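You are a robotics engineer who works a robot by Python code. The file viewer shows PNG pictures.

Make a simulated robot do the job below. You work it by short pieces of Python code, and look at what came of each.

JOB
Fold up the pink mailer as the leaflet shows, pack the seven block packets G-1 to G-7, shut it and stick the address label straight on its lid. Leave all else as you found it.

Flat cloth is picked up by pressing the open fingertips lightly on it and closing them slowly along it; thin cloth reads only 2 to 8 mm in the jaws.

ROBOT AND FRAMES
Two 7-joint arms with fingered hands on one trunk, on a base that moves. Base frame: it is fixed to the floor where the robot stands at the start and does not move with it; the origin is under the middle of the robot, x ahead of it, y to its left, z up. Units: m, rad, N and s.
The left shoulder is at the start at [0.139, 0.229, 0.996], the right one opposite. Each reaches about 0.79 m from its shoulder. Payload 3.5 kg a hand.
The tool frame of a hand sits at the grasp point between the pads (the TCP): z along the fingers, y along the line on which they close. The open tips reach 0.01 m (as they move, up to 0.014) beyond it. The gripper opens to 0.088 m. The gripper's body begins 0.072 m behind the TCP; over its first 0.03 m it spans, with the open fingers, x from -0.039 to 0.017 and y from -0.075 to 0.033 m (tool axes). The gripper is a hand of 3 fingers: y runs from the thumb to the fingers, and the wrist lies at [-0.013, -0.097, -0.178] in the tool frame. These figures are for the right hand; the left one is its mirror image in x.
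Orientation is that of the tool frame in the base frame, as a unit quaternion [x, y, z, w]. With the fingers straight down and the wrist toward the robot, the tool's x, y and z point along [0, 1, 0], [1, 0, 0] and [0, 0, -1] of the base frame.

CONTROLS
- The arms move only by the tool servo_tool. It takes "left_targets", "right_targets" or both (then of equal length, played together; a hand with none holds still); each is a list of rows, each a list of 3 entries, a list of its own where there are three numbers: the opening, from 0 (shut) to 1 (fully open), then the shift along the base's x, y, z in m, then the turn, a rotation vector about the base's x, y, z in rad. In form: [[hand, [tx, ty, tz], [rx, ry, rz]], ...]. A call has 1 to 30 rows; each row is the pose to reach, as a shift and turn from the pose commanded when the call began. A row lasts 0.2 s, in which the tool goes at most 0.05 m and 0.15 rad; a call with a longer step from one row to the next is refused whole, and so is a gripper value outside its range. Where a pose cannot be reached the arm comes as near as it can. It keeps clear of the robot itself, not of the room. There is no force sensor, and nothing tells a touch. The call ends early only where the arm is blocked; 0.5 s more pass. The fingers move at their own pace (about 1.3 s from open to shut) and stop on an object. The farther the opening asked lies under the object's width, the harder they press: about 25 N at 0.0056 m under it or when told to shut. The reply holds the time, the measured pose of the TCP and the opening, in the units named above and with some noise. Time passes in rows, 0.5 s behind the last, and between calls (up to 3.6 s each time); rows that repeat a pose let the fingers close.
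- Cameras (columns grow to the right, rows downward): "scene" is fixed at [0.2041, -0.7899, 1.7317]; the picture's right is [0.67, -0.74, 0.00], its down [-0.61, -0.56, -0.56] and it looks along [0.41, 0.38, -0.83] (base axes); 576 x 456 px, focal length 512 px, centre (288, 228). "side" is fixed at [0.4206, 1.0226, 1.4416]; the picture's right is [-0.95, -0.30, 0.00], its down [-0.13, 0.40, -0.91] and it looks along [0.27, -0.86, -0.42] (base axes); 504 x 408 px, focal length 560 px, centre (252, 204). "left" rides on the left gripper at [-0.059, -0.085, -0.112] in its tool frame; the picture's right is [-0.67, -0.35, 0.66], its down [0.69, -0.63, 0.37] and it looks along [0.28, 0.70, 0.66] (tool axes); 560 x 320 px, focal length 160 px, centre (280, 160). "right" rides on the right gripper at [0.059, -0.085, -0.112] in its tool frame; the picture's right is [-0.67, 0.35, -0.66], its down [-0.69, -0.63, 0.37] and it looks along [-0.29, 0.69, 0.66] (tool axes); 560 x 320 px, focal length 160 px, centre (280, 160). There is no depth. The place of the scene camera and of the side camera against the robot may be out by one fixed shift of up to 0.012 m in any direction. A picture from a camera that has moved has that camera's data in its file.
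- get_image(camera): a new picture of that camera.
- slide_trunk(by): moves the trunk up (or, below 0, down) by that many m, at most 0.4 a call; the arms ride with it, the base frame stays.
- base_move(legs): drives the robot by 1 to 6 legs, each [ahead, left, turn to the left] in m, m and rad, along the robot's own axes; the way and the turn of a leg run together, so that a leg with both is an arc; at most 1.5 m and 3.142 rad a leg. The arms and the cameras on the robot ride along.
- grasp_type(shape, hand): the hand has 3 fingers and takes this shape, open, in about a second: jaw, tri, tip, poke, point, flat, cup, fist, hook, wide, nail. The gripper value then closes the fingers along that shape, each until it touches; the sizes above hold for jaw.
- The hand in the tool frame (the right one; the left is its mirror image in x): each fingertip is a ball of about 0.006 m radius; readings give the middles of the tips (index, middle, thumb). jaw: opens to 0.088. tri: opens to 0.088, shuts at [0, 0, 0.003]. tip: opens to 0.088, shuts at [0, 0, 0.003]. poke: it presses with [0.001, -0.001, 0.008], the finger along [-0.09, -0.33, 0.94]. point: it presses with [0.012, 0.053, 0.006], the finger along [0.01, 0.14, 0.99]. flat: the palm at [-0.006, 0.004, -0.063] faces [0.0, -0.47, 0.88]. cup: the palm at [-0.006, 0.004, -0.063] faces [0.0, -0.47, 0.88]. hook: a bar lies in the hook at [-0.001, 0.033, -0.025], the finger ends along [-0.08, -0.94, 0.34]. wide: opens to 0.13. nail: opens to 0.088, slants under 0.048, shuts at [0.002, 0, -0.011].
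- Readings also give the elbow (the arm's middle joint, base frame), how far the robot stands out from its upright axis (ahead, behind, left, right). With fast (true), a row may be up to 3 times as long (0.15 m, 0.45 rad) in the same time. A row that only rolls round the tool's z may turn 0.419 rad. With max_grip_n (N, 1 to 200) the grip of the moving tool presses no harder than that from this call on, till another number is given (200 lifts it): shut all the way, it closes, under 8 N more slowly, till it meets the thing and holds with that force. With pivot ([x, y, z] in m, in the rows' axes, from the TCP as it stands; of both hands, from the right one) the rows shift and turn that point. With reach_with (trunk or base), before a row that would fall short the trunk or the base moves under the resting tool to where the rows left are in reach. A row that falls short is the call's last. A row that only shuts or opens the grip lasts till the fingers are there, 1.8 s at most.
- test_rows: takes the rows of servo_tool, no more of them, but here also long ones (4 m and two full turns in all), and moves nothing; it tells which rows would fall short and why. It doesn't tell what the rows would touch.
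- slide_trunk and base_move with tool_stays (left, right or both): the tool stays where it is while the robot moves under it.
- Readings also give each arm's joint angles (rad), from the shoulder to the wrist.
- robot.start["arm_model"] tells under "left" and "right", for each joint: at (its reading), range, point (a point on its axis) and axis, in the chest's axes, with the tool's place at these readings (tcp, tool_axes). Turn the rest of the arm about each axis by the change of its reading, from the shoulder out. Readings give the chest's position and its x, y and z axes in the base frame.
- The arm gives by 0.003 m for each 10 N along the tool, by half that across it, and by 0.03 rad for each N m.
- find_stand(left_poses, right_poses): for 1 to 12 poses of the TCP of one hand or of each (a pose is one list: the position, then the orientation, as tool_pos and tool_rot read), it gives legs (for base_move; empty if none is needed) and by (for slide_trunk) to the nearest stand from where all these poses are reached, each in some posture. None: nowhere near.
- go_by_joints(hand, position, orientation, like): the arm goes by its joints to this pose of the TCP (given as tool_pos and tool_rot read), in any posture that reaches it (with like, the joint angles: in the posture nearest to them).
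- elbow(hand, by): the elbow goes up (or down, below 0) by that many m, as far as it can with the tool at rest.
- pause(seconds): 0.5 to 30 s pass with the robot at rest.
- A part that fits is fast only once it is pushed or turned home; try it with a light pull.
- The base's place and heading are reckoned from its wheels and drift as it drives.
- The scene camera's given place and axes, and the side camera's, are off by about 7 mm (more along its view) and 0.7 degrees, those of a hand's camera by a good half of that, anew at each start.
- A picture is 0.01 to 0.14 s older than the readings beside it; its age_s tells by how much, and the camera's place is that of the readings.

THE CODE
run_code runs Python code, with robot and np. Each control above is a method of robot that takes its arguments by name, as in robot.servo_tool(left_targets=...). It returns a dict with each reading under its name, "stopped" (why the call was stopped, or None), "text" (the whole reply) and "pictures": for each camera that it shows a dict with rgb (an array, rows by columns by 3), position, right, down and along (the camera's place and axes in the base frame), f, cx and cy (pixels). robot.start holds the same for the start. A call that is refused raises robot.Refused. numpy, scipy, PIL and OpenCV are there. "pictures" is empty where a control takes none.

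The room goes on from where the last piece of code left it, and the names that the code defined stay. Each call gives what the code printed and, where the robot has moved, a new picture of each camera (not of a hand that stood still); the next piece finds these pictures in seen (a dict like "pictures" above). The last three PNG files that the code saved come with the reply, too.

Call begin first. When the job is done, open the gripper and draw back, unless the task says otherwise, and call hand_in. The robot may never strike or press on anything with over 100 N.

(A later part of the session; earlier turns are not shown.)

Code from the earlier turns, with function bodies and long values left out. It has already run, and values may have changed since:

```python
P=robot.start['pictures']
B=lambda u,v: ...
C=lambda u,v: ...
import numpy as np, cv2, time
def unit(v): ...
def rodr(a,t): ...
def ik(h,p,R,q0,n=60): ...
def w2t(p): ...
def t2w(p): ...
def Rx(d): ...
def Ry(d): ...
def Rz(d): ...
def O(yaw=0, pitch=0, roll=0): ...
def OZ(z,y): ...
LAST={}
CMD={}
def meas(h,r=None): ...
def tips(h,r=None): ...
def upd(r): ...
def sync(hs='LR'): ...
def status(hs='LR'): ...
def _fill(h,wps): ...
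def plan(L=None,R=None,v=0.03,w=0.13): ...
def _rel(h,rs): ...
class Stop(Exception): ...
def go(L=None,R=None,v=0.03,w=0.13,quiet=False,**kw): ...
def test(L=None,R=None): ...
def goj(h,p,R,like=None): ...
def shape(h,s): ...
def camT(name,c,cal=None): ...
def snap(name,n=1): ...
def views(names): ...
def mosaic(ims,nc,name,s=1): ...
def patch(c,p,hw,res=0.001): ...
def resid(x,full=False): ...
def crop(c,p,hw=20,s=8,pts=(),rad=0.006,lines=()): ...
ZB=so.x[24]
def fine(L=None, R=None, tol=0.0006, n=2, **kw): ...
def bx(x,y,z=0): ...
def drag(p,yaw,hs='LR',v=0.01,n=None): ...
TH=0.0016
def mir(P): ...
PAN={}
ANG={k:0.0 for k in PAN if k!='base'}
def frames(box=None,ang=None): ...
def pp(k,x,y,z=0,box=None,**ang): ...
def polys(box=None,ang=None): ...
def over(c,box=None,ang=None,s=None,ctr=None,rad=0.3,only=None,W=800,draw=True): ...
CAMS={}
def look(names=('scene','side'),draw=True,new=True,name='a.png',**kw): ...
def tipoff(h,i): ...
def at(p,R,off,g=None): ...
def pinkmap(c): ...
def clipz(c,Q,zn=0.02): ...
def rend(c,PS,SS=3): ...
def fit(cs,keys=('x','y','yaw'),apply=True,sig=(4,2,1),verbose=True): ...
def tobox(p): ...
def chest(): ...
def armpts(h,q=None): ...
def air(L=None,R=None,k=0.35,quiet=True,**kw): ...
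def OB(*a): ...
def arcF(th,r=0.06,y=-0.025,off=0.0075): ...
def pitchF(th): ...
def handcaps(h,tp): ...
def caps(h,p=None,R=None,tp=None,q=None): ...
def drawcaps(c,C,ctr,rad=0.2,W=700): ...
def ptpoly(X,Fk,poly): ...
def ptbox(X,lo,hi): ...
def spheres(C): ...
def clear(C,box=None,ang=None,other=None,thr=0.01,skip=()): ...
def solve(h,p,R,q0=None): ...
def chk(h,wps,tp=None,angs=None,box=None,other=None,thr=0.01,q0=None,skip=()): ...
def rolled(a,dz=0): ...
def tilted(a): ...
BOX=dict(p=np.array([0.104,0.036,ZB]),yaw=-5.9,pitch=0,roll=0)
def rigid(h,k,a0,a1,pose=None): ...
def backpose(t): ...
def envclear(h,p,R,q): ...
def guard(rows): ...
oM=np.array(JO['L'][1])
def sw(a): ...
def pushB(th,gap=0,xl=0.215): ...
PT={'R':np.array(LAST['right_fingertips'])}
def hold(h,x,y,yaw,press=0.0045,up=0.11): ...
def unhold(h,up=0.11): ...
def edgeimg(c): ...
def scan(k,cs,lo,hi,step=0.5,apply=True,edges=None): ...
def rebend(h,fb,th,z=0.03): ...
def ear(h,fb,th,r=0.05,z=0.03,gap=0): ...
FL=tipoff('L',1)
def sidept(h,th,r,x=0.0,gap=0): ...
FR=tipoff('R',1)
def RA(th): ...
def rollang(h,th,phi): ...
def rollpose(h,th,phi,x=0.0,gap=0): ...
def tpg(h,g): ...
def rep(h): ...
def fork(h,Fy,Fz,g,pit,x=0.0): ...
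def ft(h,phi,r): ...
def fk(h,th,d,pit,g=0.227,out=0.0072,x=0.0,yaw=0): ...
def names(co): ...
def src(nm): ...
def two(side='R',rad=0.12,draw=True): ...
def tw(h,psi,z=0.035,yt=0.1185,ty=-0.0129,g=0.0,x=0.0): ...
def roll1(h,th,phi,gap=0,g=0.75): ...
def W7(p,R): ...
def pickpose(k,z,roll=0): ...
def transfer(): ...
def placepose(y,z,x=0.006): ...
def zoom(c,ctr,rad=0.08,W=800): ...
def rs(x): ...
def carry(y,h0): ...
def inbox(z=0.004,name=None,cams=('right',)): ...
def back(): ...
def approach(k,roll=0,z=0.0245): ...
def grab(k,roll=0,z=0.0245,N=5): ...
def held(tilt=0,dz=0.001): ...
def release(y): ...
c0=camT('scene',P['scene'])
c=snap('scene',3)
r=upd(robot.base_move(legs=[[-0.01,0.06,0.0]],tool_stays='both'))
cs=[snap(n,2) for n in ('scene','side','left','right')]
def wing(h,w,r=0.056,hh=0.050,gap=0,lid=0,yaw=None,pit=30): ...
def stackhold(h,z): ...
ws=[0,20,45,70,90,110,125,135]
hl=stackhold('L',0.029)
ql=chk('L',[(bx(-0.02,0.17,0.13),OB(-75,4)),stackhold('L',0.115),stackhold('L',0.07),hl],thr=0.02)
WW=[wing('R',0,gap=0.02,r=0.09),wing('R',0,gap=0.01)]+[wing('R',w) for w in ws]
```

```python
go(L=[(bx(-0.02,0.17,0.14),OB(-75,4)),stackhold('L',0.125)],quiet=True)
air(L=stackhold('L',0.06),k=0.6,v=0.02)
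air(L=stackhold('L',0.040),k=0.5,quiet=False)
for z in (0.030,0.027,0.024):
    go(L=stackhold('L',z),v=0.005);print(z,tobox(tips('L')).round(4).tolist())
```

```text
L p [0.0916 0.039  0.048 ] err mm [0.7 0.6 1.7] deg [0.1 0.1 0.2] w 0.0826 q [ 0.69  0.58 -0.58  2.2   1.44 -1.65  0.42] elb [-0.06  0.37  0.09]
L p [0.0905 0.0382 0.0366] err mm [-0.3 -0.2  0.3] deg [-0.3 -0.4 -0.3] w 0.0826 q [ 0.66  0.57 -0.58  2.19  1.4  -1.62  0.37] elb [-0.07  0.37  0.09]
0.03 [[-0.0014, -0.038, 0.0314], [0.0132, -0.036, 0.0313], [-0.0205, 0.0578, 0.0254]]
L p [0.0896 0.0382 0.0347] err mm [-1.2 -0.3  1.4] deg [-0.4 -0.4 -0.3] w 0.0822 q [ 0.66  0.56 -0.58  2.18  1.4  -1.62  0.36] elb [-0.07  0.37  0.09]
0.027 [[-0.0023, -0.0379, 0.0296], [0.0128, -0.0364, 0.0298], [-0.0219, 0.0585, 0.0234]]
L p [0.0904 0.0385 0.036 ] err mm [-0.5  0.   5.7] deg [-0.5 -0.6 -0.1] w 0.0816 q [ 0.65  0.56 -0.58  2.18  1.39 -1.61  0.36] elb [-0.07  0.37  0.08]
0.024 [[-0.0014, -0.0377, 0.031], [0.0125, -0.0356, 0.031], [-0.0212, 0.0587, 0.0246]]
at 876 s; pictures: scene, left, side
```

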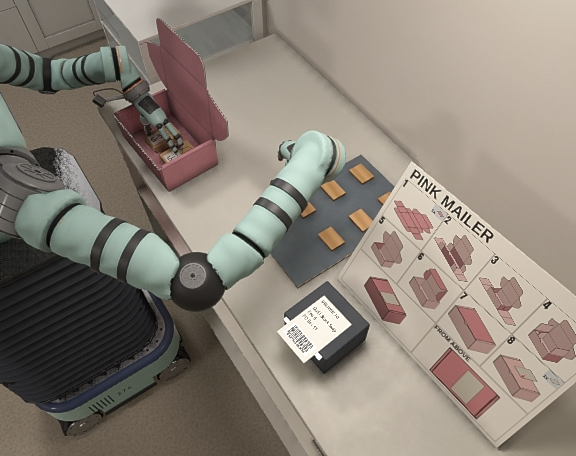

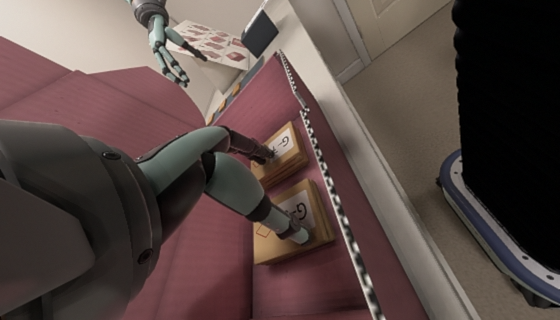

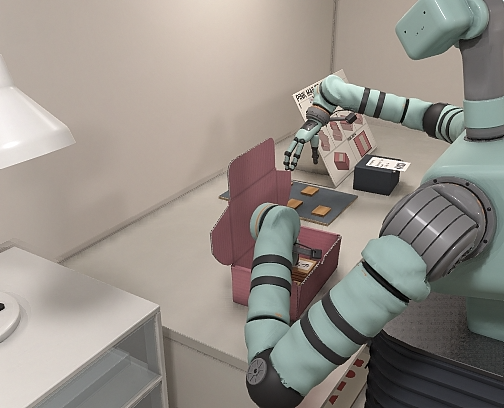

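```python
shape('R','point');print(CMD['R'][2])
air(R=wing('R',0,gap=0.02,r=0.10,yaw=100),k=0.5,quiet=False)
air(R=wing('R',0,gap=0.008),k=0.5,v=0.02,quiet=False);print(tobox(tips('R')).round(4))
go(R=[wing('R',w) for w in (0,10,20,30,40,50,60,70)],v=0.012)
ANG['WR']=70
look(('scene','side','left','right'),rad=0.2,ctr=bx(0.04,-0.06,0.14))
```

```text
R point [[0.012, 0.0562, -0.002], [-0.0074, -0.0062, -0.0463], [0.0149, 0.0291, -0.0231]] None
1.0
R p [ 0.2369 -0.2039  0.1127] err mm [-0.6  2.8  1.8] deg [ 0.  -0.1  0.1] w 0.0803 q [ 1.02  0.83 -0.43  1.08  2.84 -2.06 -0.77] elb [ 0.  -0.4  0.2]
R p [ 0.2269 -0.1607  0.1111] err mm [-1.2 -0.6 -0.3] deg [-0.  -0.1 -0.1] w 0.0803 q [ 1.06  0.72 -0.42  1.09  2.84 -2.15 -0.7 ] elb [ 0.02 -0.37  0.19]
[[ 0.0902 -0.1573  0.1316]
 [ 0.1309 -0.2229  0.1433]
 [ 0.0976 -0.192   0.1374]]
R p [ 0.1524 -0.1406  0.1152] err mm [ 0.6 -0.7  0.7] deg [-0.  -0.1  0. ] w 0.0001 q [ 0.7   0.81 -0.25  1.72  2.52 -1.7  -0.58] elb [-0.06 -0.42  0.14]
at 887 s; pictures: scene, right, left, side, a.png
```

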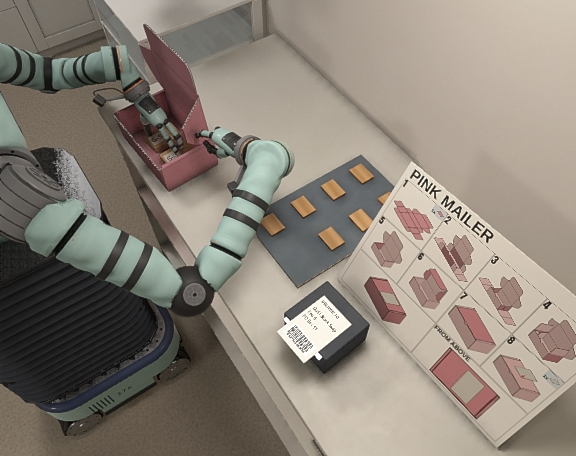

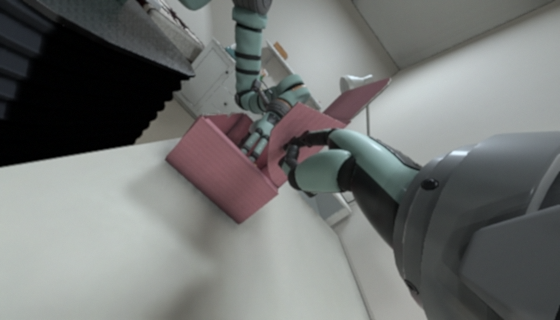

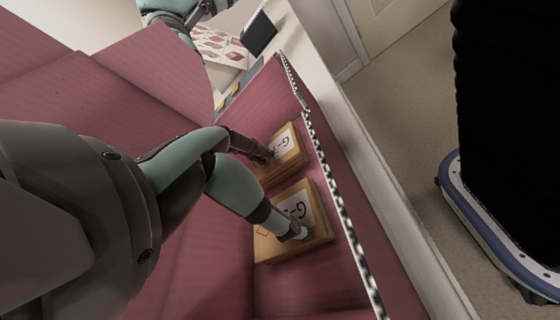

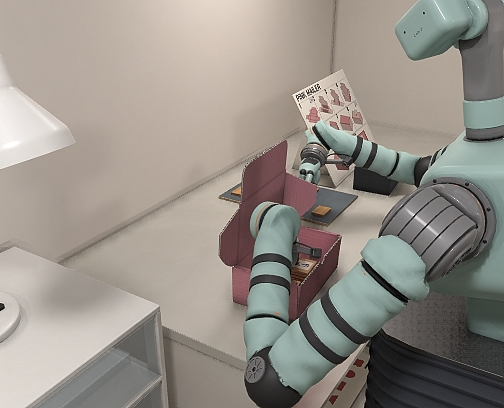

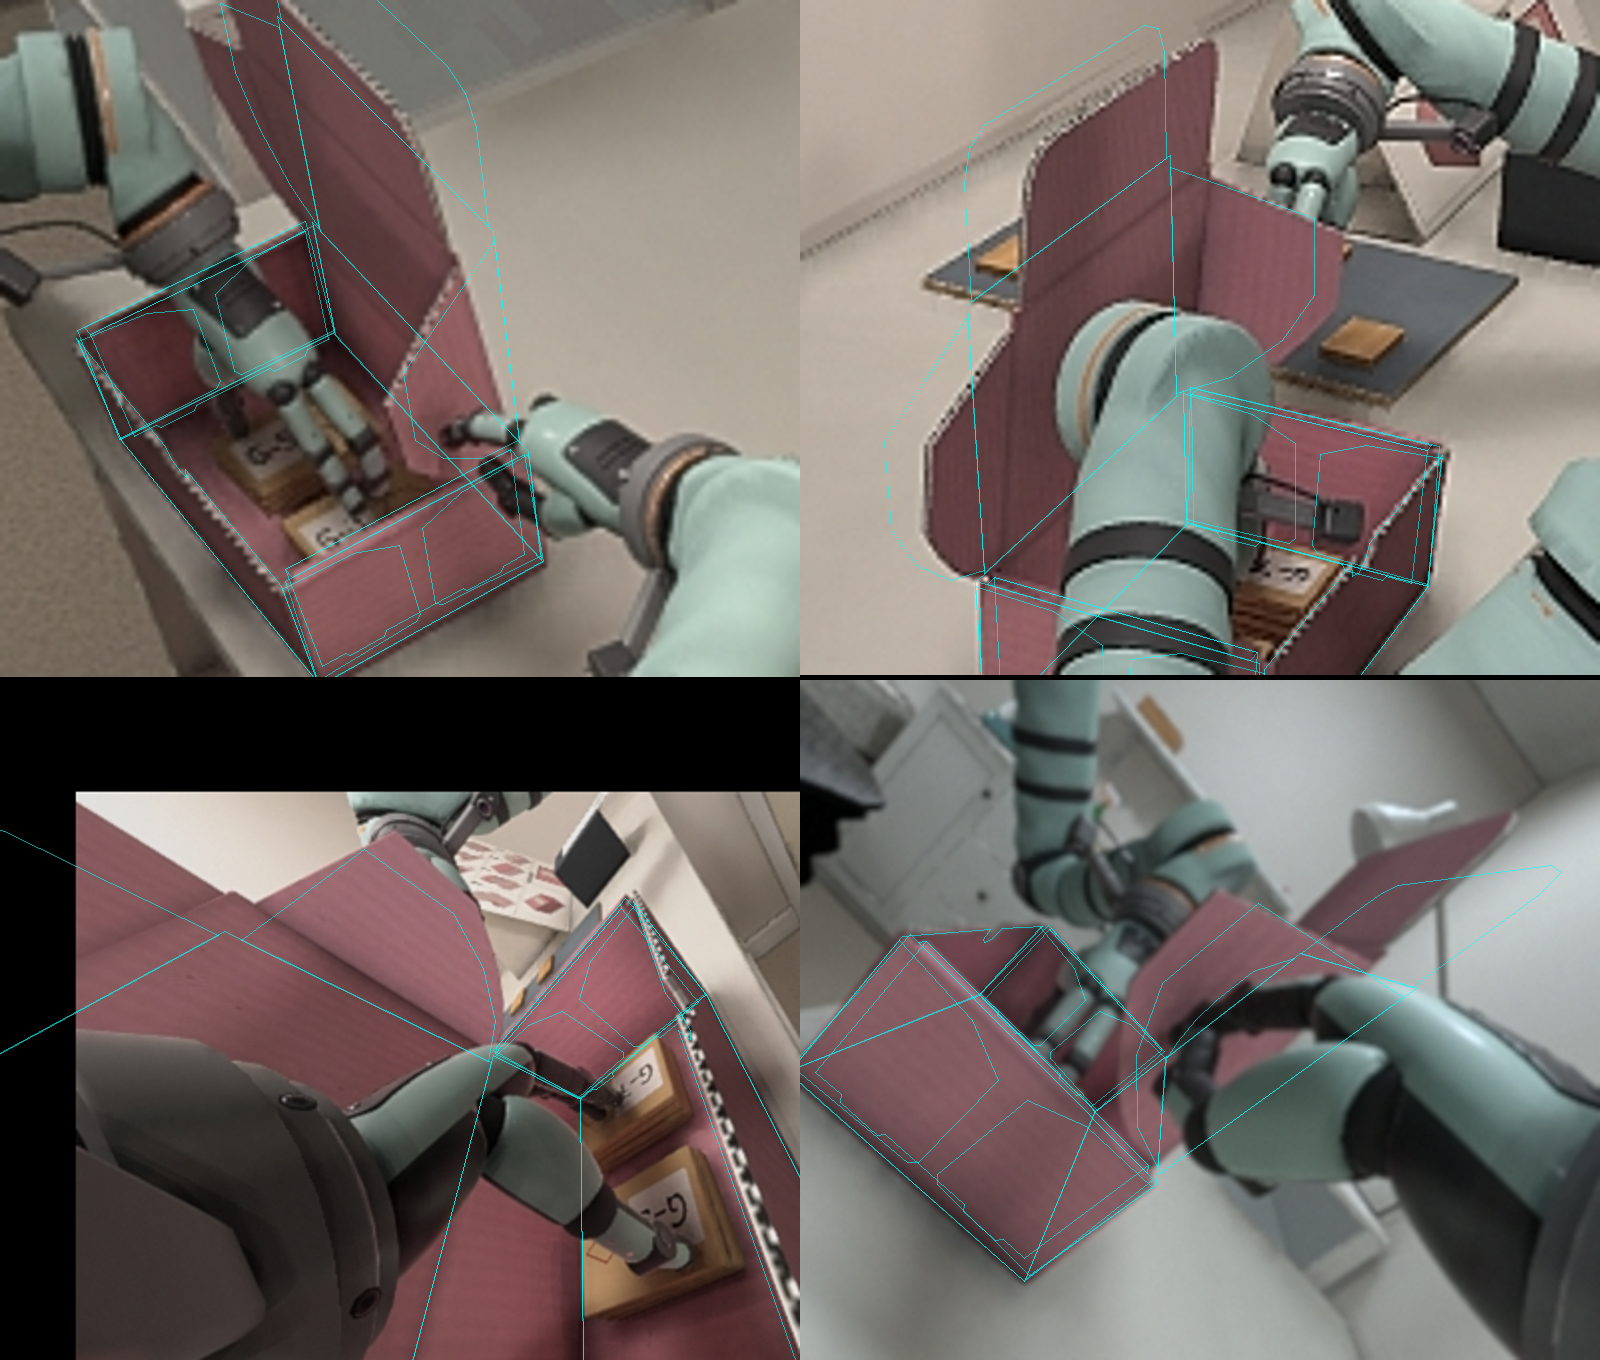

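```python
print(LAST['right_fingertips'],CMD['R'][2])
ANG['lid']=9
fit([CAMS[n] for n in ('scene','side','left','right')],('lid','WR'))
go(R=[wing('R',w) for w in (80,90,100,108,115)],v=0.01);print(LAST['right_fingertips'])
ANG['WR']=115;ANG['lid']=2
look(('scene','side','left','right'),rad=0.2,ctr=bx(0.04,-0.06,0.14))
```

```text
[[0.0117, 0.0528, -0.0004], [-0.0079, -0.0059, -0.0478], [0.0143, 0.0255, -0.0229]] 1.0
fit [0.0995 0.029  0.0063] {'yaw': 3.8, 'pitch': 0.0, 'roll': 0.0} {'lid': 9.5, 'WR': 72.7} rms 0.223
R p [ 0.1405 -0.0997  0.1156] err mm [-0.7 -1.1  0.9] deg [-0.1  0.2  0.2] w 0.0806 q [ 0.67  0.75 -0.26  1.86  2.31 -1.53 -0.49] elb [-0.07 -0.41  0.12]
[[0.0119, 0.0521, -0.0001], [-0.0079, -0.0059, -0.0478], [0.0143, 0.0255, -0.0229]]
at 891 s; pictures: scene, right, side, a.png
```

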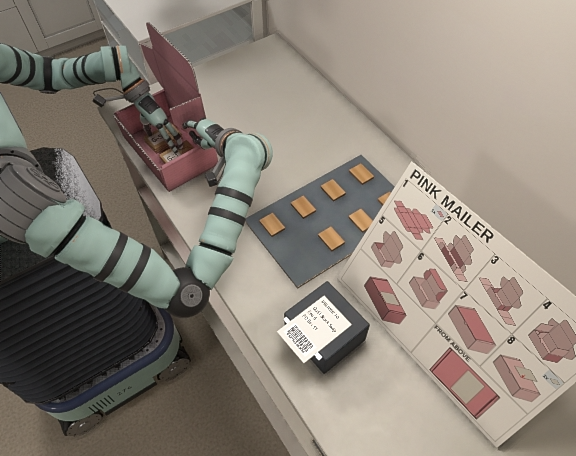

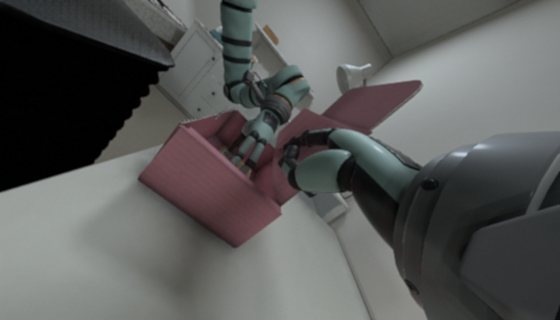

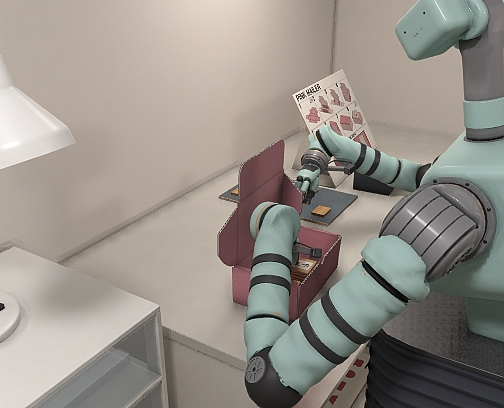

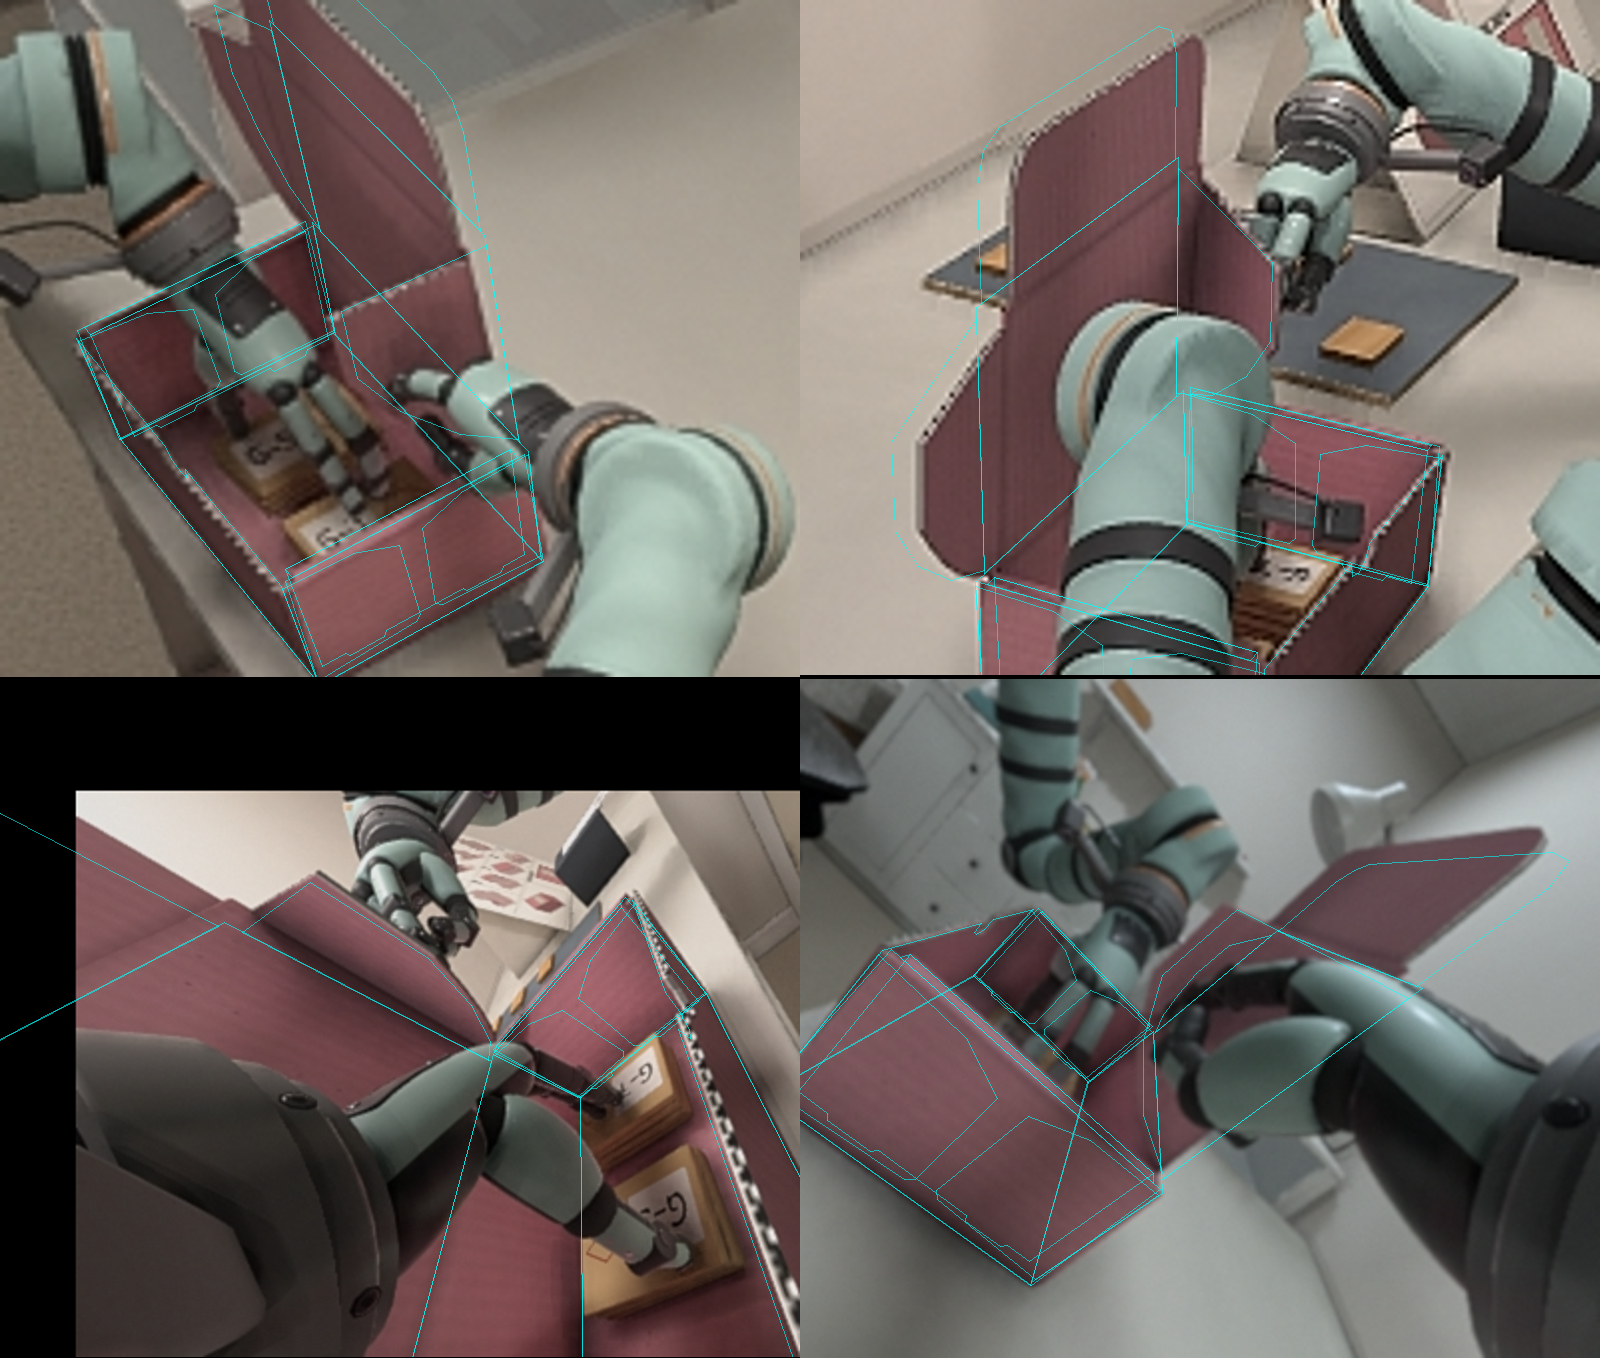

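```python
go(R=[wing('R',w) for w in (120,125)],v=0.008)
ANG['lid']=6;ANG['WR']=128
cs=[snap(n) for n in ('scene','side','left','right')]
fit(cs,('lid','WR'));scan('WR',cs[:3],110,145,apply=False)
go(R=[wing('R',w) for w in (115,100,85,70)]+[wing('R',70,gap=0.03)],v=0.012)
ANG['WR']=90;ANG['lid']=3
cs=[snap(n,2) for n in ('scene','side','left','right')]
fit(cs,('lid','WR'));scan('WR',cs,70,110)
mosaic([over(c,rad=0.16,ctr=bx(0.04,-0.08,0.14)) for c in cs],2,'a.png')
```

```text
R p [ 0.1426 -0.0897  0.1155] err mm [-0.9 -0.2  1. ] deg [0.2 0.1 0.2] w 0.0806 q [ 0.68  0.73 -0.27  1.87  2.27 -1.5  -0.48] elb [-0.07 -0.41  0.12]
fit [0.0995 0.029  0.0063] {'yaw': 3.8, 'pitch': 0.0, 'roll': 0.0} {'lid': 5.5, 'WR': 129.3} rms 0.25
WR [('scene', 128.0, 0.016), ('side', 133.0, 0.02), ('left', 127.5, 0.026)] -> 127.5
R p [ 0.1649 -0.1667  0.1133] err mm [ 1.1  0.6 -0.8] deg [ 0.2 -0.1  0.2] w 0.0 q [ 0.71  0.85 -0.24  1.63  2.6  -1.76 -0.64] elb [-0.06 -0.43  0.15]
fit [0.0995 0.029  0.0063] {'yaw': 3.8, 'pitch': 0.0, 'roll': 0.0} {'lid': 4.9, 'WR': 93.4} rms 0.214
WR [('scene', 94.5, 0.023), ('side', 98.5, 0.015), ('left', 94.0, 0.028), ('right', 70.0, 0.005)] -> 94.5
at 899 s; pictures: scene, right, side, a.png
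```

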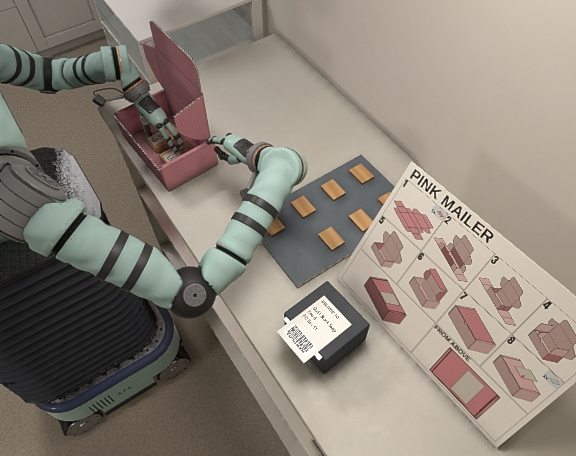

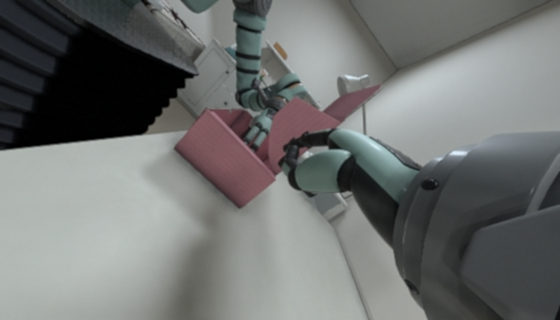

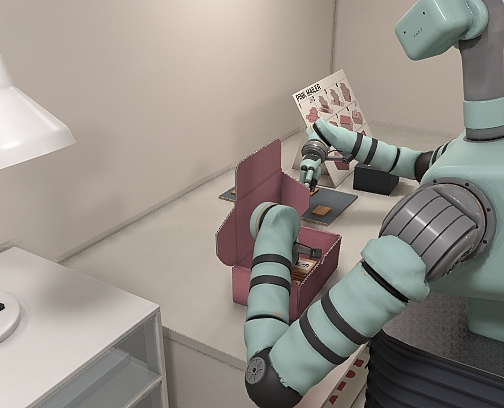

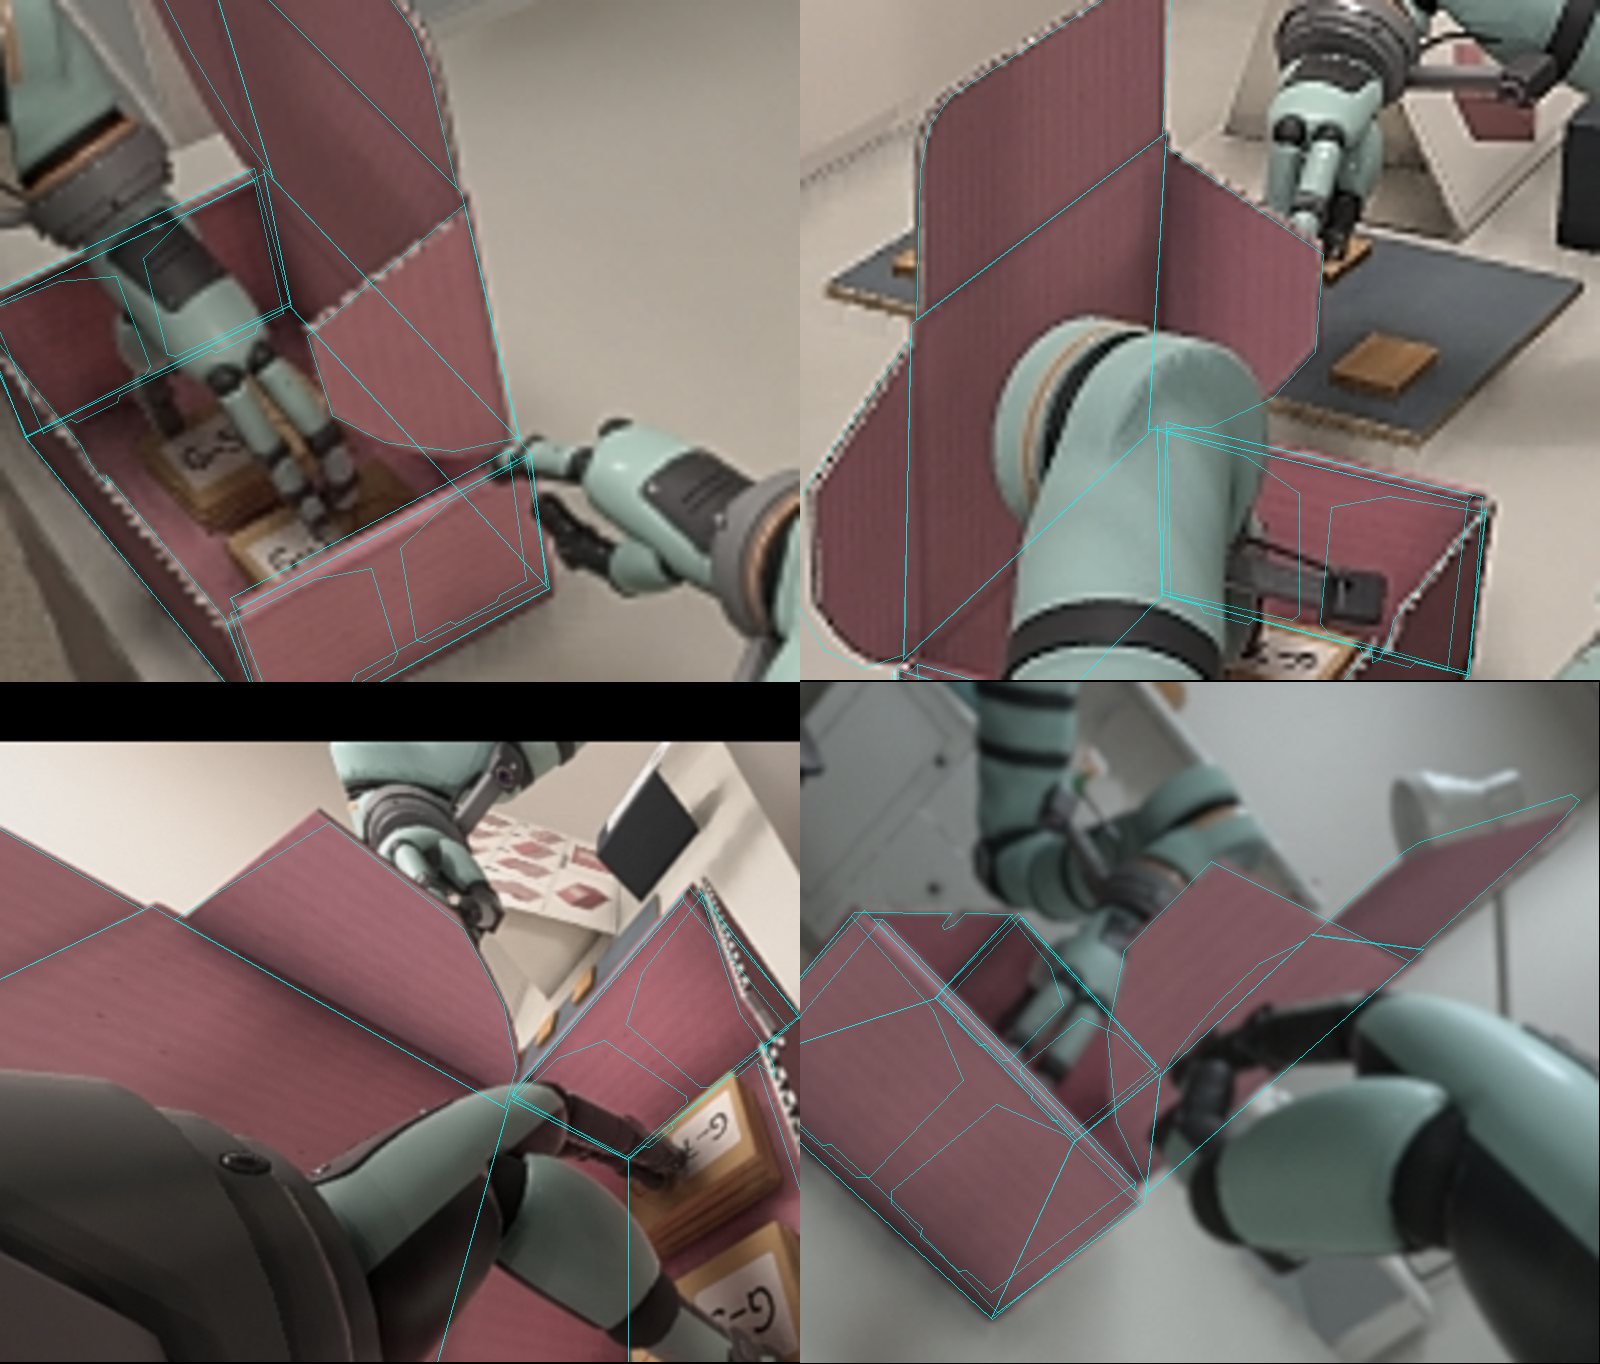

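```python
ANG['WR']=93.5
air(R=[wing('R',60,gap=0.08,yaw=90),(bx(0.0,-0.25,0.16),OB(60,10))])
shape('R','jaw')
go(L=(CMD['L'][0]+[0,0,0.012],),v=0.006,quiet=True)
go(L=[stackhold('L',0.125),(bx(-0.02,0.17,0.14),OB(-75,4)),(bx(-0.0,0.26,0.15),OB(-80,15))],quiet=True)
for yaw,g,x,y in ((40,0.55,0.003,-0.038),(45,0.7,-0.003,0.0),(50,0.55,0.003,0.042)):
    way=[(bx(-0.07,-0.17,0.15),OB(55,5)),(bx(-0.04,y-0.02,0.13),OB(yaw,2)),(bx(x-0.01,y,0.09),OB(yaw,2)),(bx(x,y,0.03),OB(yaw,2))]
    print(yaw,g,x,y);test(R=way);q=chk('R',way,tp=tpg('R',g),thr=0.025);print('elbow',armpts('R',q)[3])
```

```text
R jaw [[0.0059, 0.0488, 0.0025], [-0.0093, 0.0444, 0.0031], [0.001, -0.0448, 0.003]] None
40 0.55 0.003 -0.038
right hand would fall short: row 1, 2 (row 1: joint 4 at its end (1 is at the shoulder); short by 0.023 m and 0.017 rad; another posture of the arm reaches the last pose; with reach_with the robot looks for a place from which the rows are in reach)
right fingertips at the last pose, as now bent (base frame): [[0.697, 0.024, 0.812], [0.705, 0.011, 0.811], [0.614, -0.03, 0.81]]
0 IKerr 16 [ 0.6  0.7  0.   2.5  2.1 -2.1  0.8] 
1  [ 0.9  0.6 -0.6  2.5  1.6 -2.2  1.5] 
2  [ 0.8  0.4 -0.6  2.3  1.3 -2.1  1.2] WR/palm 17
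3  [ 0.6  0.4 -0.6  2.2  1.1 -1.9  0.9] base/tip2 20, B/f1 22, lid/f1 25, WR/flange -1, table/tip2 22
elbow [-0.0736 -0.3063  0.0602]
45 0.7 -0.003 0.0
right hand would fall short: row 1, 2 (row 1: joint 4 at its end (1 is at the shoulder); short by 0.023 m and 0.017 rad; another posture of the arm reaches the last pose; with reach_with the robot looks for a place from which the rows are in reach)
right fingertips at the last pose, as now bent (base frame): [[0.695, 0.066, 0.812], [0.705, 0.054, 0.811], [0.617, 0.005, 0.81]]
0 IKerr 16 [ 0.6  0.7  0.   2.5  2.1 -2.1  0.8] 
1  [ 1.   0.5 -0.7  2.4  1.5 -2.2  1.4] 
2  [ 0.9  0.4 -0.7  2.3  1.3 -2.1  1.2] 
3  [ 0.7  0.3 -0.7  2.2  1.1 -1.9  0.9] base/tip2 20, F/thb 25, WR/wrist 13, table/tip2 22
elbow [-0.0561 -0.2868  0.066 ]
50 0.55 0.003 0.042
right hand would fall short: row 1, 2 (row 1: joint 4 at its end (1 is at the shoulder); short by 0.023 m and 0.017 rad; another posture of the arm reaches the last pose; with reach_with the robot looks for a place from which the rows are in reach)
right fingertips at the last pose, as now bent (base frame): [[0.706, 0.109, 0.812], [0.716, 0.098, 0.811], [0.633, 0.041, 0.81]]
0 IKerr 16 [ 0.6  0.7  0.   2.5  2.1 -2.1  0.8] 
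1  [ 1.   0.4 -0.7  2.3  1.5 -2.2  1.4] 
2  [ 0.9  0.3 -0.7  2.1  1.3 -2.   1.1] 
3  [ 0.8  0.3 -0.8  2.   1.1 -1.8  0.9] base/tip2 20, eBL/f0 24, TL/f0 22, IL/f0 18, WR/fore 21, table/tip2 22
elbow [-0.0366 -0.2579  0.075 ]
at 909 s; pictures: scene, right, left, side
```

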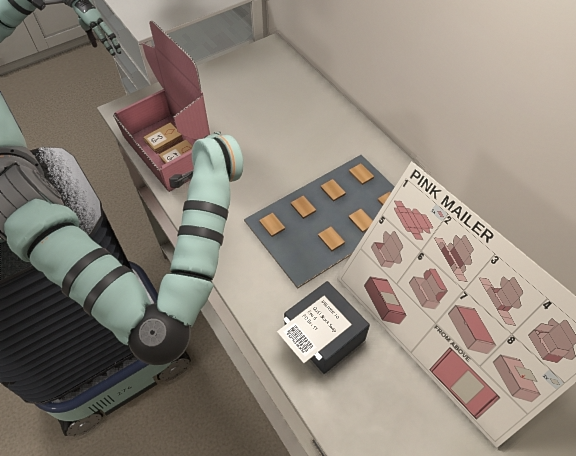

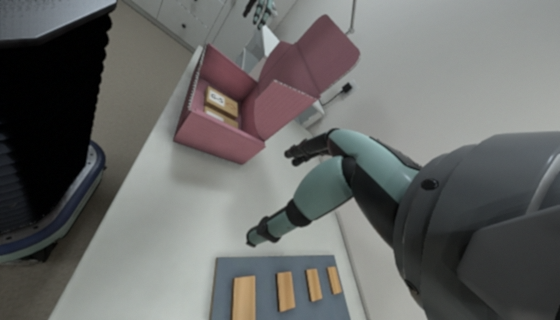

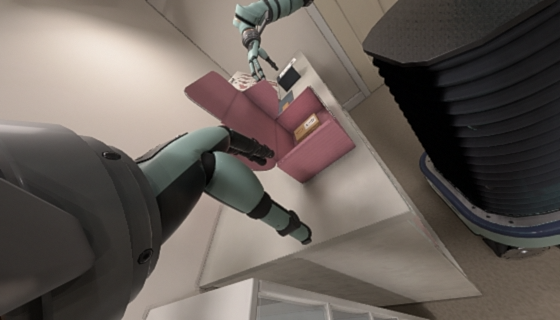

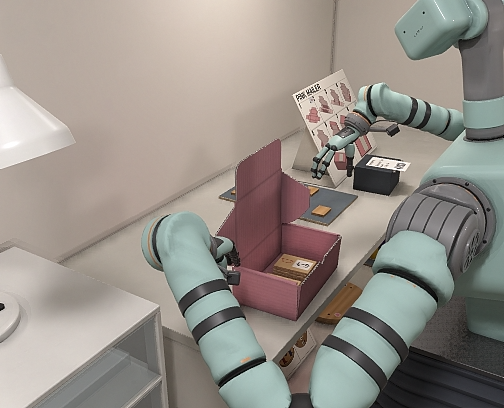

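```python
r=upd(robot.base_move(legs=[[-0.07,0.0,-0.14]],tool_stays='both'));print(r['stopped']);sync();status()
print(w2t(np.r_[LAST['robot x, y, heading'][:2],0]),armpts('R')[1],armpts('L')[1])
cs=[snap(n,2) for n in ('scene','side','left','right')]
fit(cs[:2],('x','y','yaw','lid'),apply=False)
fit(cs[2:],('x','y','yaw','lid'),apply=True)
yaw,g,x,y=40,0.72,-0.001,0.002
wayR=[(bx(-0.07,-0.17,0.15),OB(55,5),g),(bx(-0.04,y-0.02,0.13),OB(yaw,0)),(bx(x-0.01,y,0.09),OB(yaw,-3.5)),(bx(x,y,0.03),OB(yaw,-3.5))]
test(R=wayR);q=chk('R',wayR,tp=tpg('R',g),thr=0.025);print('elbow',armpts('R',q)[3])
print([tobox(wayR[-1][0]+wayR[-1][1]@t).round(3) for t in tpg('R',g)])
WW=[wing('L',0,gap=0.02,r=0.1,yaw=100,lid=5),wing('L',0,gap=0.01,lid=5)]+[wing('L',w,lid=2) for w in ws]
chk('L',WW,tp=PT['L'],angs=[{'WL':w} for w in [0,0]+ws],other=caps('R',wayR[-1][0],wayR[-1][1],tpg('R',g),q),thr=0.02)
test(L=WW)
```

```text
None
L p [0.0825 0.2885 0.1564] err mm [0. 0. 0.] deg [0. 0. 0.] w 0.0863 q [ 0.24  1.03  0.41  1.95  2.44 -1.83 -0.21] elb [-0.19  0.49  0.16]
R p [ 0.1156 -0.2212  0.1672] err mm [0. 0. 0.] deg [0. 0. 0.] w 0.0817 q [ 0.95  1.   -0.39  1.83  2.08 -1.49 -0.03] elb [-0.16 -0.47  0.22]
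[-0.3758  0.012  -0.776 ] [-0.3222 -0.2346  0.3151] [-0.2683  0.2406  0.3094]
fit [0.0998 0.0269 0.0063] {'yaw': 4.6, 'pitch': 0.0, 'roll': 0.0} {'lid': 5.1} rms 0.137
fit [0.1    0.0293 0.0063] {'yaw': 4.2, 'pitch': 0.0, 'roll': 0.0} {'lid': 4.9} rms 0.206
every row is in reach
right fingertips at the last pose, as now bent (base frame): [[0.7, 0.063, 0.807], [0.709, 0.051, 0.806], [0.618, 0.009, 0.814]]
0  [ 1.   1.  -0.6  2.2  1.8 -1.4  0.5] 
1  [ 1.4  0.6 -1.   2.   1.4 -1.6  1.2] 
2  [ 1.4  0.5 -1.   1.8  1.4 -1.6  1.1] 
3  [ 1.2  0.4 -1.1  1.7  1.2 -1.5  1. ] base/tip1 19, B/f1 21, WR/wrist 17, table/tip1 20
elbow [-0.0576 -0.3032  0.1831]
[array([0.025, 0.03 , 0.026]), array([0.034, 0.019, 0.025]), array([-0.03 , -0.022,  0.03 ])]
0  [ 0.8  0.9 -0.   1.   2.8 -2.2 -0.7] 
1  [ 0.9  0.8 -0.1  1.   2.8 -2.3 -0.6] WL/tip0 10
2  [ 0.9  0.8 -0.1  1.   2.8 -2.3 -0.6] WL/tip0 3
3  [ 0.7  0.9 -0.   1.3  2.7 -2.1 -0.6] WL/tip0 2
4  [ 0.6  0.9  0.1  1.5  2.6 -1.9 -0.6] WL/tip0 2
5  [ 0.5  0.8  0.1  1.7  2.5 -1.8 -0.5] WL/tip0 1
6  [ 0.5  0.8  0.1  1.7  2.4 -1.8 -0.5] WL/tip0 -0
7  [ 0.5  0.7  0.1  1.8  2.3 -1.7 -0.4] WL/tip0 -1
8  [ 0.5  0.7  0.1  1.8  2.2 -1.7 -0.4] lid/f1 18, WL/tip0 -1
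9  [ 0.5  0.7  0.1  1.8  2.2 -1.6 -0.4] lid/f1 11, WL/tip0 -2
every row is in reach
left fingertips at the last pose, as now bent (base frame): [[0.709, 0.095, 0.91], [0.724, 0.091, 0.91], [0.727, 0.18, 0.862]]
at 916 s; pictures: scene, side
```

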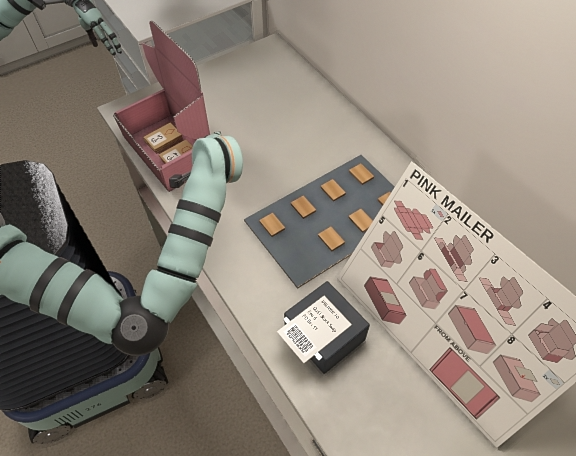

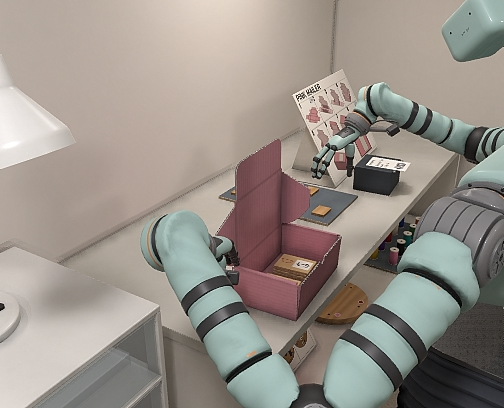

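```python
yaw,g,x,y=44,0.72,0.002,0.004
go(R=[(bx(-0.07,-0.17,0.15),OB(55,5),g),(bx(-0.04,y-0.02,0.13),OB(yaw,0)),(bx(x-0.01,y,0.09),OB(yaw,-3.9))],quiet=True)
air(R=(bx(x,y,0.055),OB(yaw,-3.9)),k=0.6,v=0.02)
air(R=(bx(x,y,0.040),OB(yaw,-3.9)),k=0.5,quiet=False)
go(R=(bx(x,y,0.0255),OB(yaw,-3.9)),v=0.005);print(tobox(tips('R')).round(4).tolist())
shape('L','point')
air(L=[(bx(0.07,0.27,0.125),OB(-92,25)),wing('L',0,gap=0.02,r=0.10,yaw=100,lid=5)],k=0.5,quiet=False)
air(L=wing('L',0,gap=0.008,lid=5),k=0.5,v=0.02,quiet=False);print(tobox(tips('L')).round(4))
look(('scene','side','left','right'),rad=0.2,ctr=bx(0.04,0.06,0.12))
```

```text
R p [0.1023 0.0329 0.0452] err mm [ 0.6 -0.5 -1.1] deg [-0.  -0.  -0.1] w 0.0637 q [ 1.24  0.39 -1.01  1.71  1.3  -1.5   0.87] elb [-0.06 -0.3   0.18]
R p [0.1031 0.0337 0.0368] err mm [1.4 0.3 5. ] deg [ 0.2 -0.3 -0.1] w 0.0629 q [ 1.22  0.39 -1.02  1.7   1.26 -1.47  0.86] elb [-0.06 -0.3   0.18]
[[0.0277, 0.0345, 0.0248], [0.0363, 0.0238, 0.0254], [-0.0251, -0.0225, 0.0309]]
L point [[-0.0121, 0.0561, -0.0025], [0.0078, -0.0068, -0.0425], [-0.0161, 0.0281, -0.0216]] None
L p [0.2021 0.2834 0.1126] err mm [1.6 0.6 0.4] deg [-0.   0.2 -0.1] w 0.0808 q [ 0.82  0.9  -0.    1.01  2.79 -2.25 -0.63] elb [-0.06  0.42  0.18]
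L p [0.1974 0.2338 0.1108] err mm [-0.4 -1.4 -0.9] deg [-0.2 -0.2 -0.3] w 0.0808 q [ 0.89  0.84 -0.09  1.02  2.82 -2.3  -0.62] elb [-0.04  0.39  0.18]
[[0.0869 0.1571 0.1309]
 [0.1286 0.223  0.1441]
 [0.0949 0.1908 0.137 ]]
at 929 s; pictures: scene, right, left, side, a.png
```

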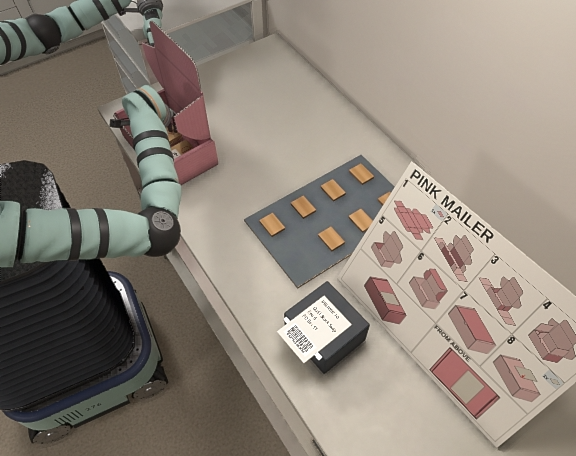

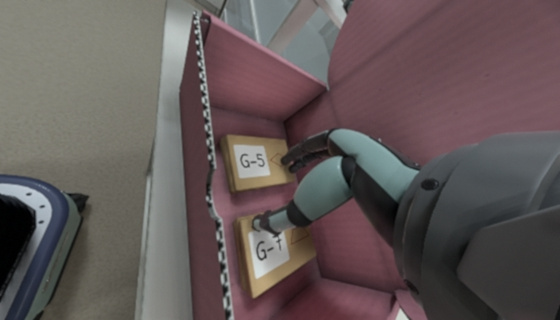

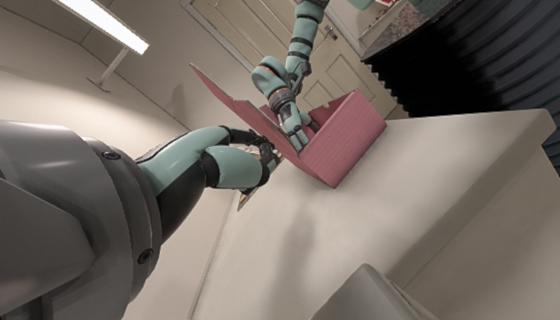

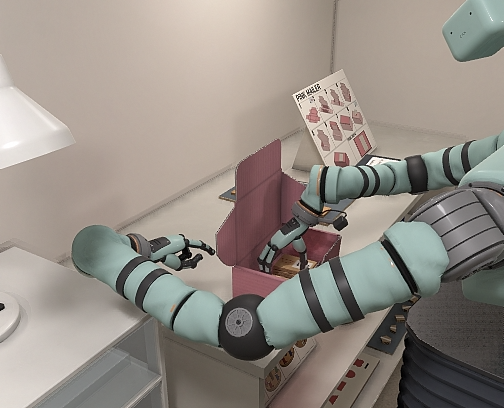

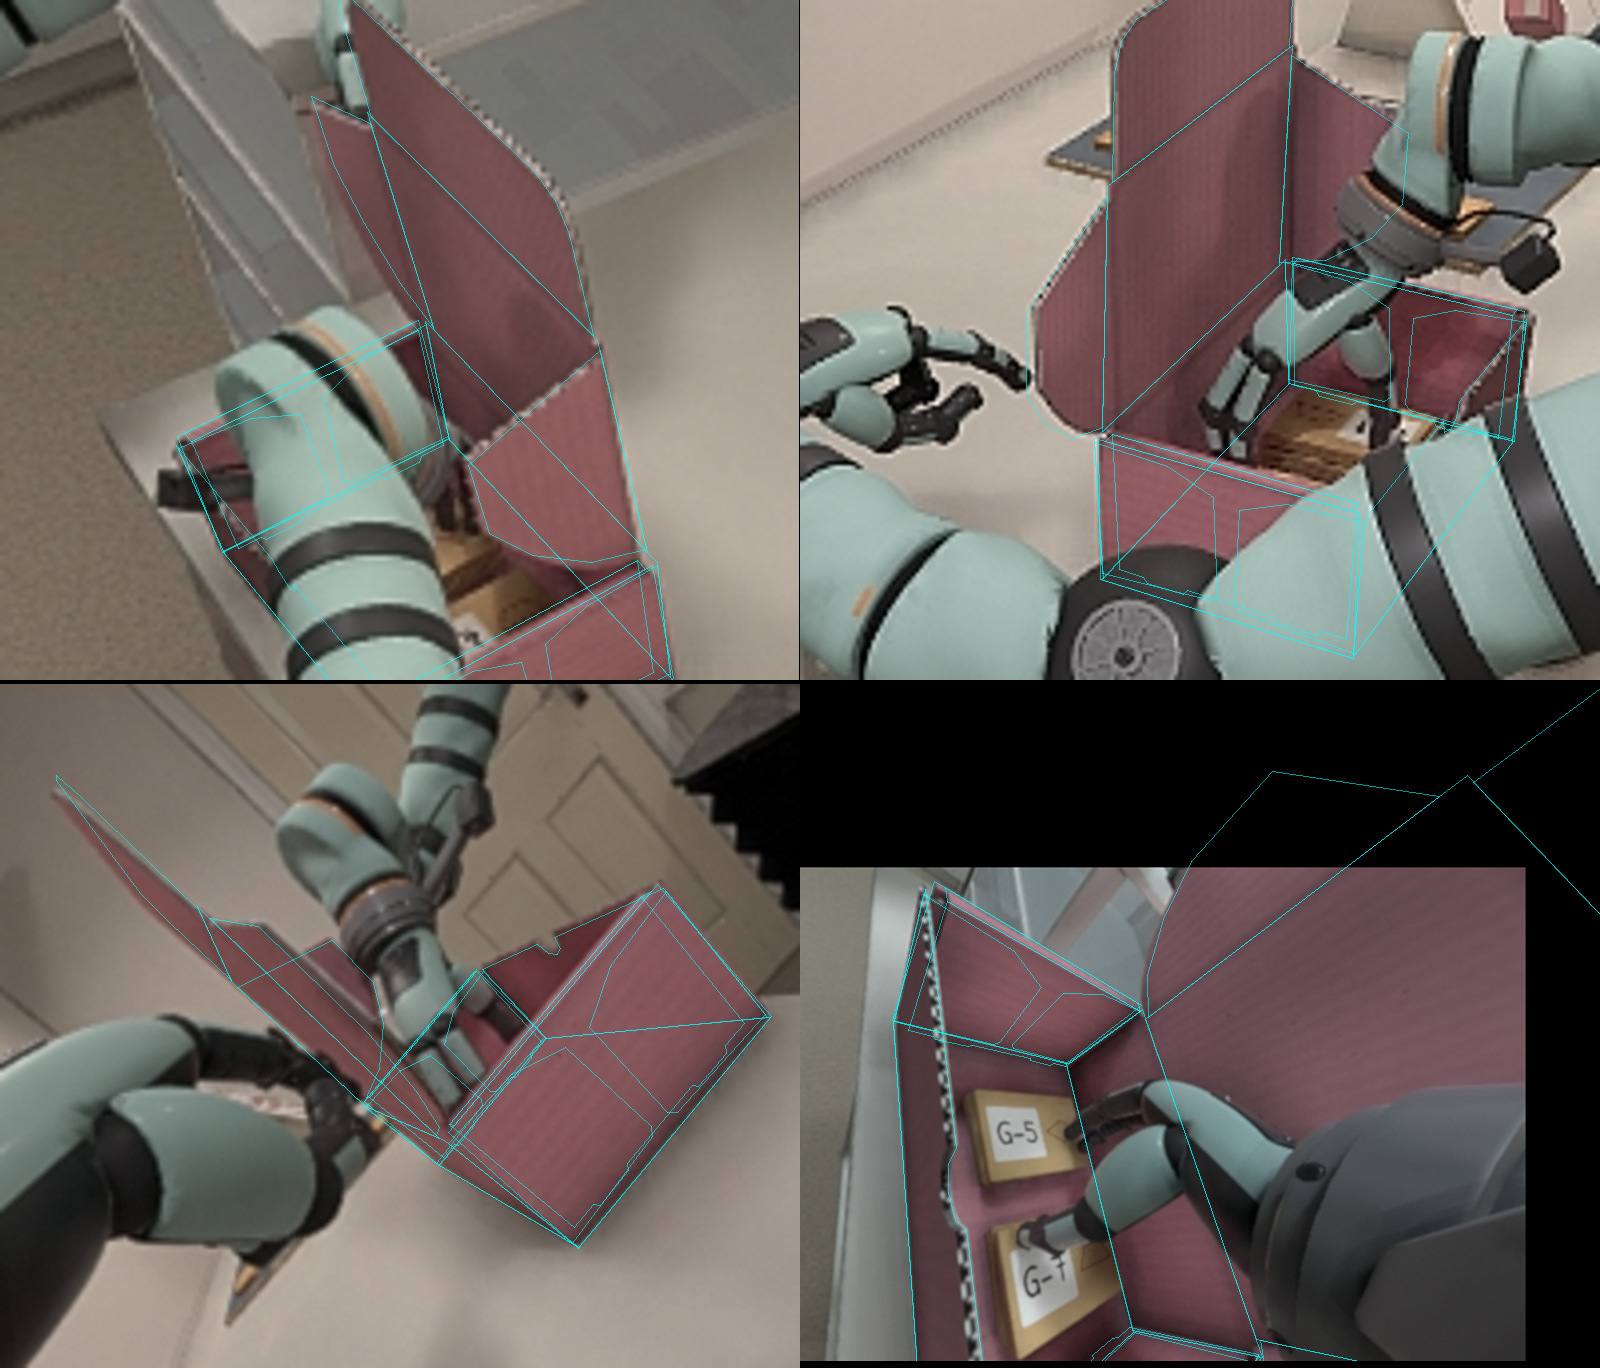

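```python
go(L=[wing('L',w,lid=np.interp(w,[0,30],[5,0])) for w in (0,10,20,30,40,50,60,70)],v=0.012)
go(L=[wing('L',w) for w in (80,90,100,108,115,120)],v=0.01)
ANG['lid']=6;ANG['WL']=123
cs=[snap(n) for n in ('scene','side','left','right')]
fit(cs,('lid','WL','WR'));scan('WL',cs,105,140,apply=False)
mosaic([over(c,rad=0.16,ctr=bx(0.04,0.06,0.13)) for c in cs],2,'a.png')
```

```text
L p [0.128  0.2046 0.1152] err mm [-1.1 -0.5  1.8] deg [0.2 0.2 0.2] w 0.0808 q [ 0.5   0.78  0.16  1.67  2.49 -1.89 -0.46] elb [-0.12  0.42  0.12]
L p [0.1253 0.1579 0.1155] err mm [-0.6 -0.5  2. ] deg [0.1 0.1 0.1] w 0.0 q [ 0.49  0.67  0.14  1.82  2.26 -1.75 -0.37] elb [-0.13  0.4   0.09]
fit [0.1    0.0293 0.0063] {'yaw': 4.2, 'pitch': 0.0, 'roll': 0.0} {'lid': 7.0, 'WL': 130.3, 'WR': 89.4} rms 0.245
WL [('scene', 140.0, 0.025), ('side', 131.5, 0.015), ('left', 124.0, 0.005), ('right', 124.0, 0.008)] -> 129.5
at 932 s; pictures: scene, left, side, a.png
```

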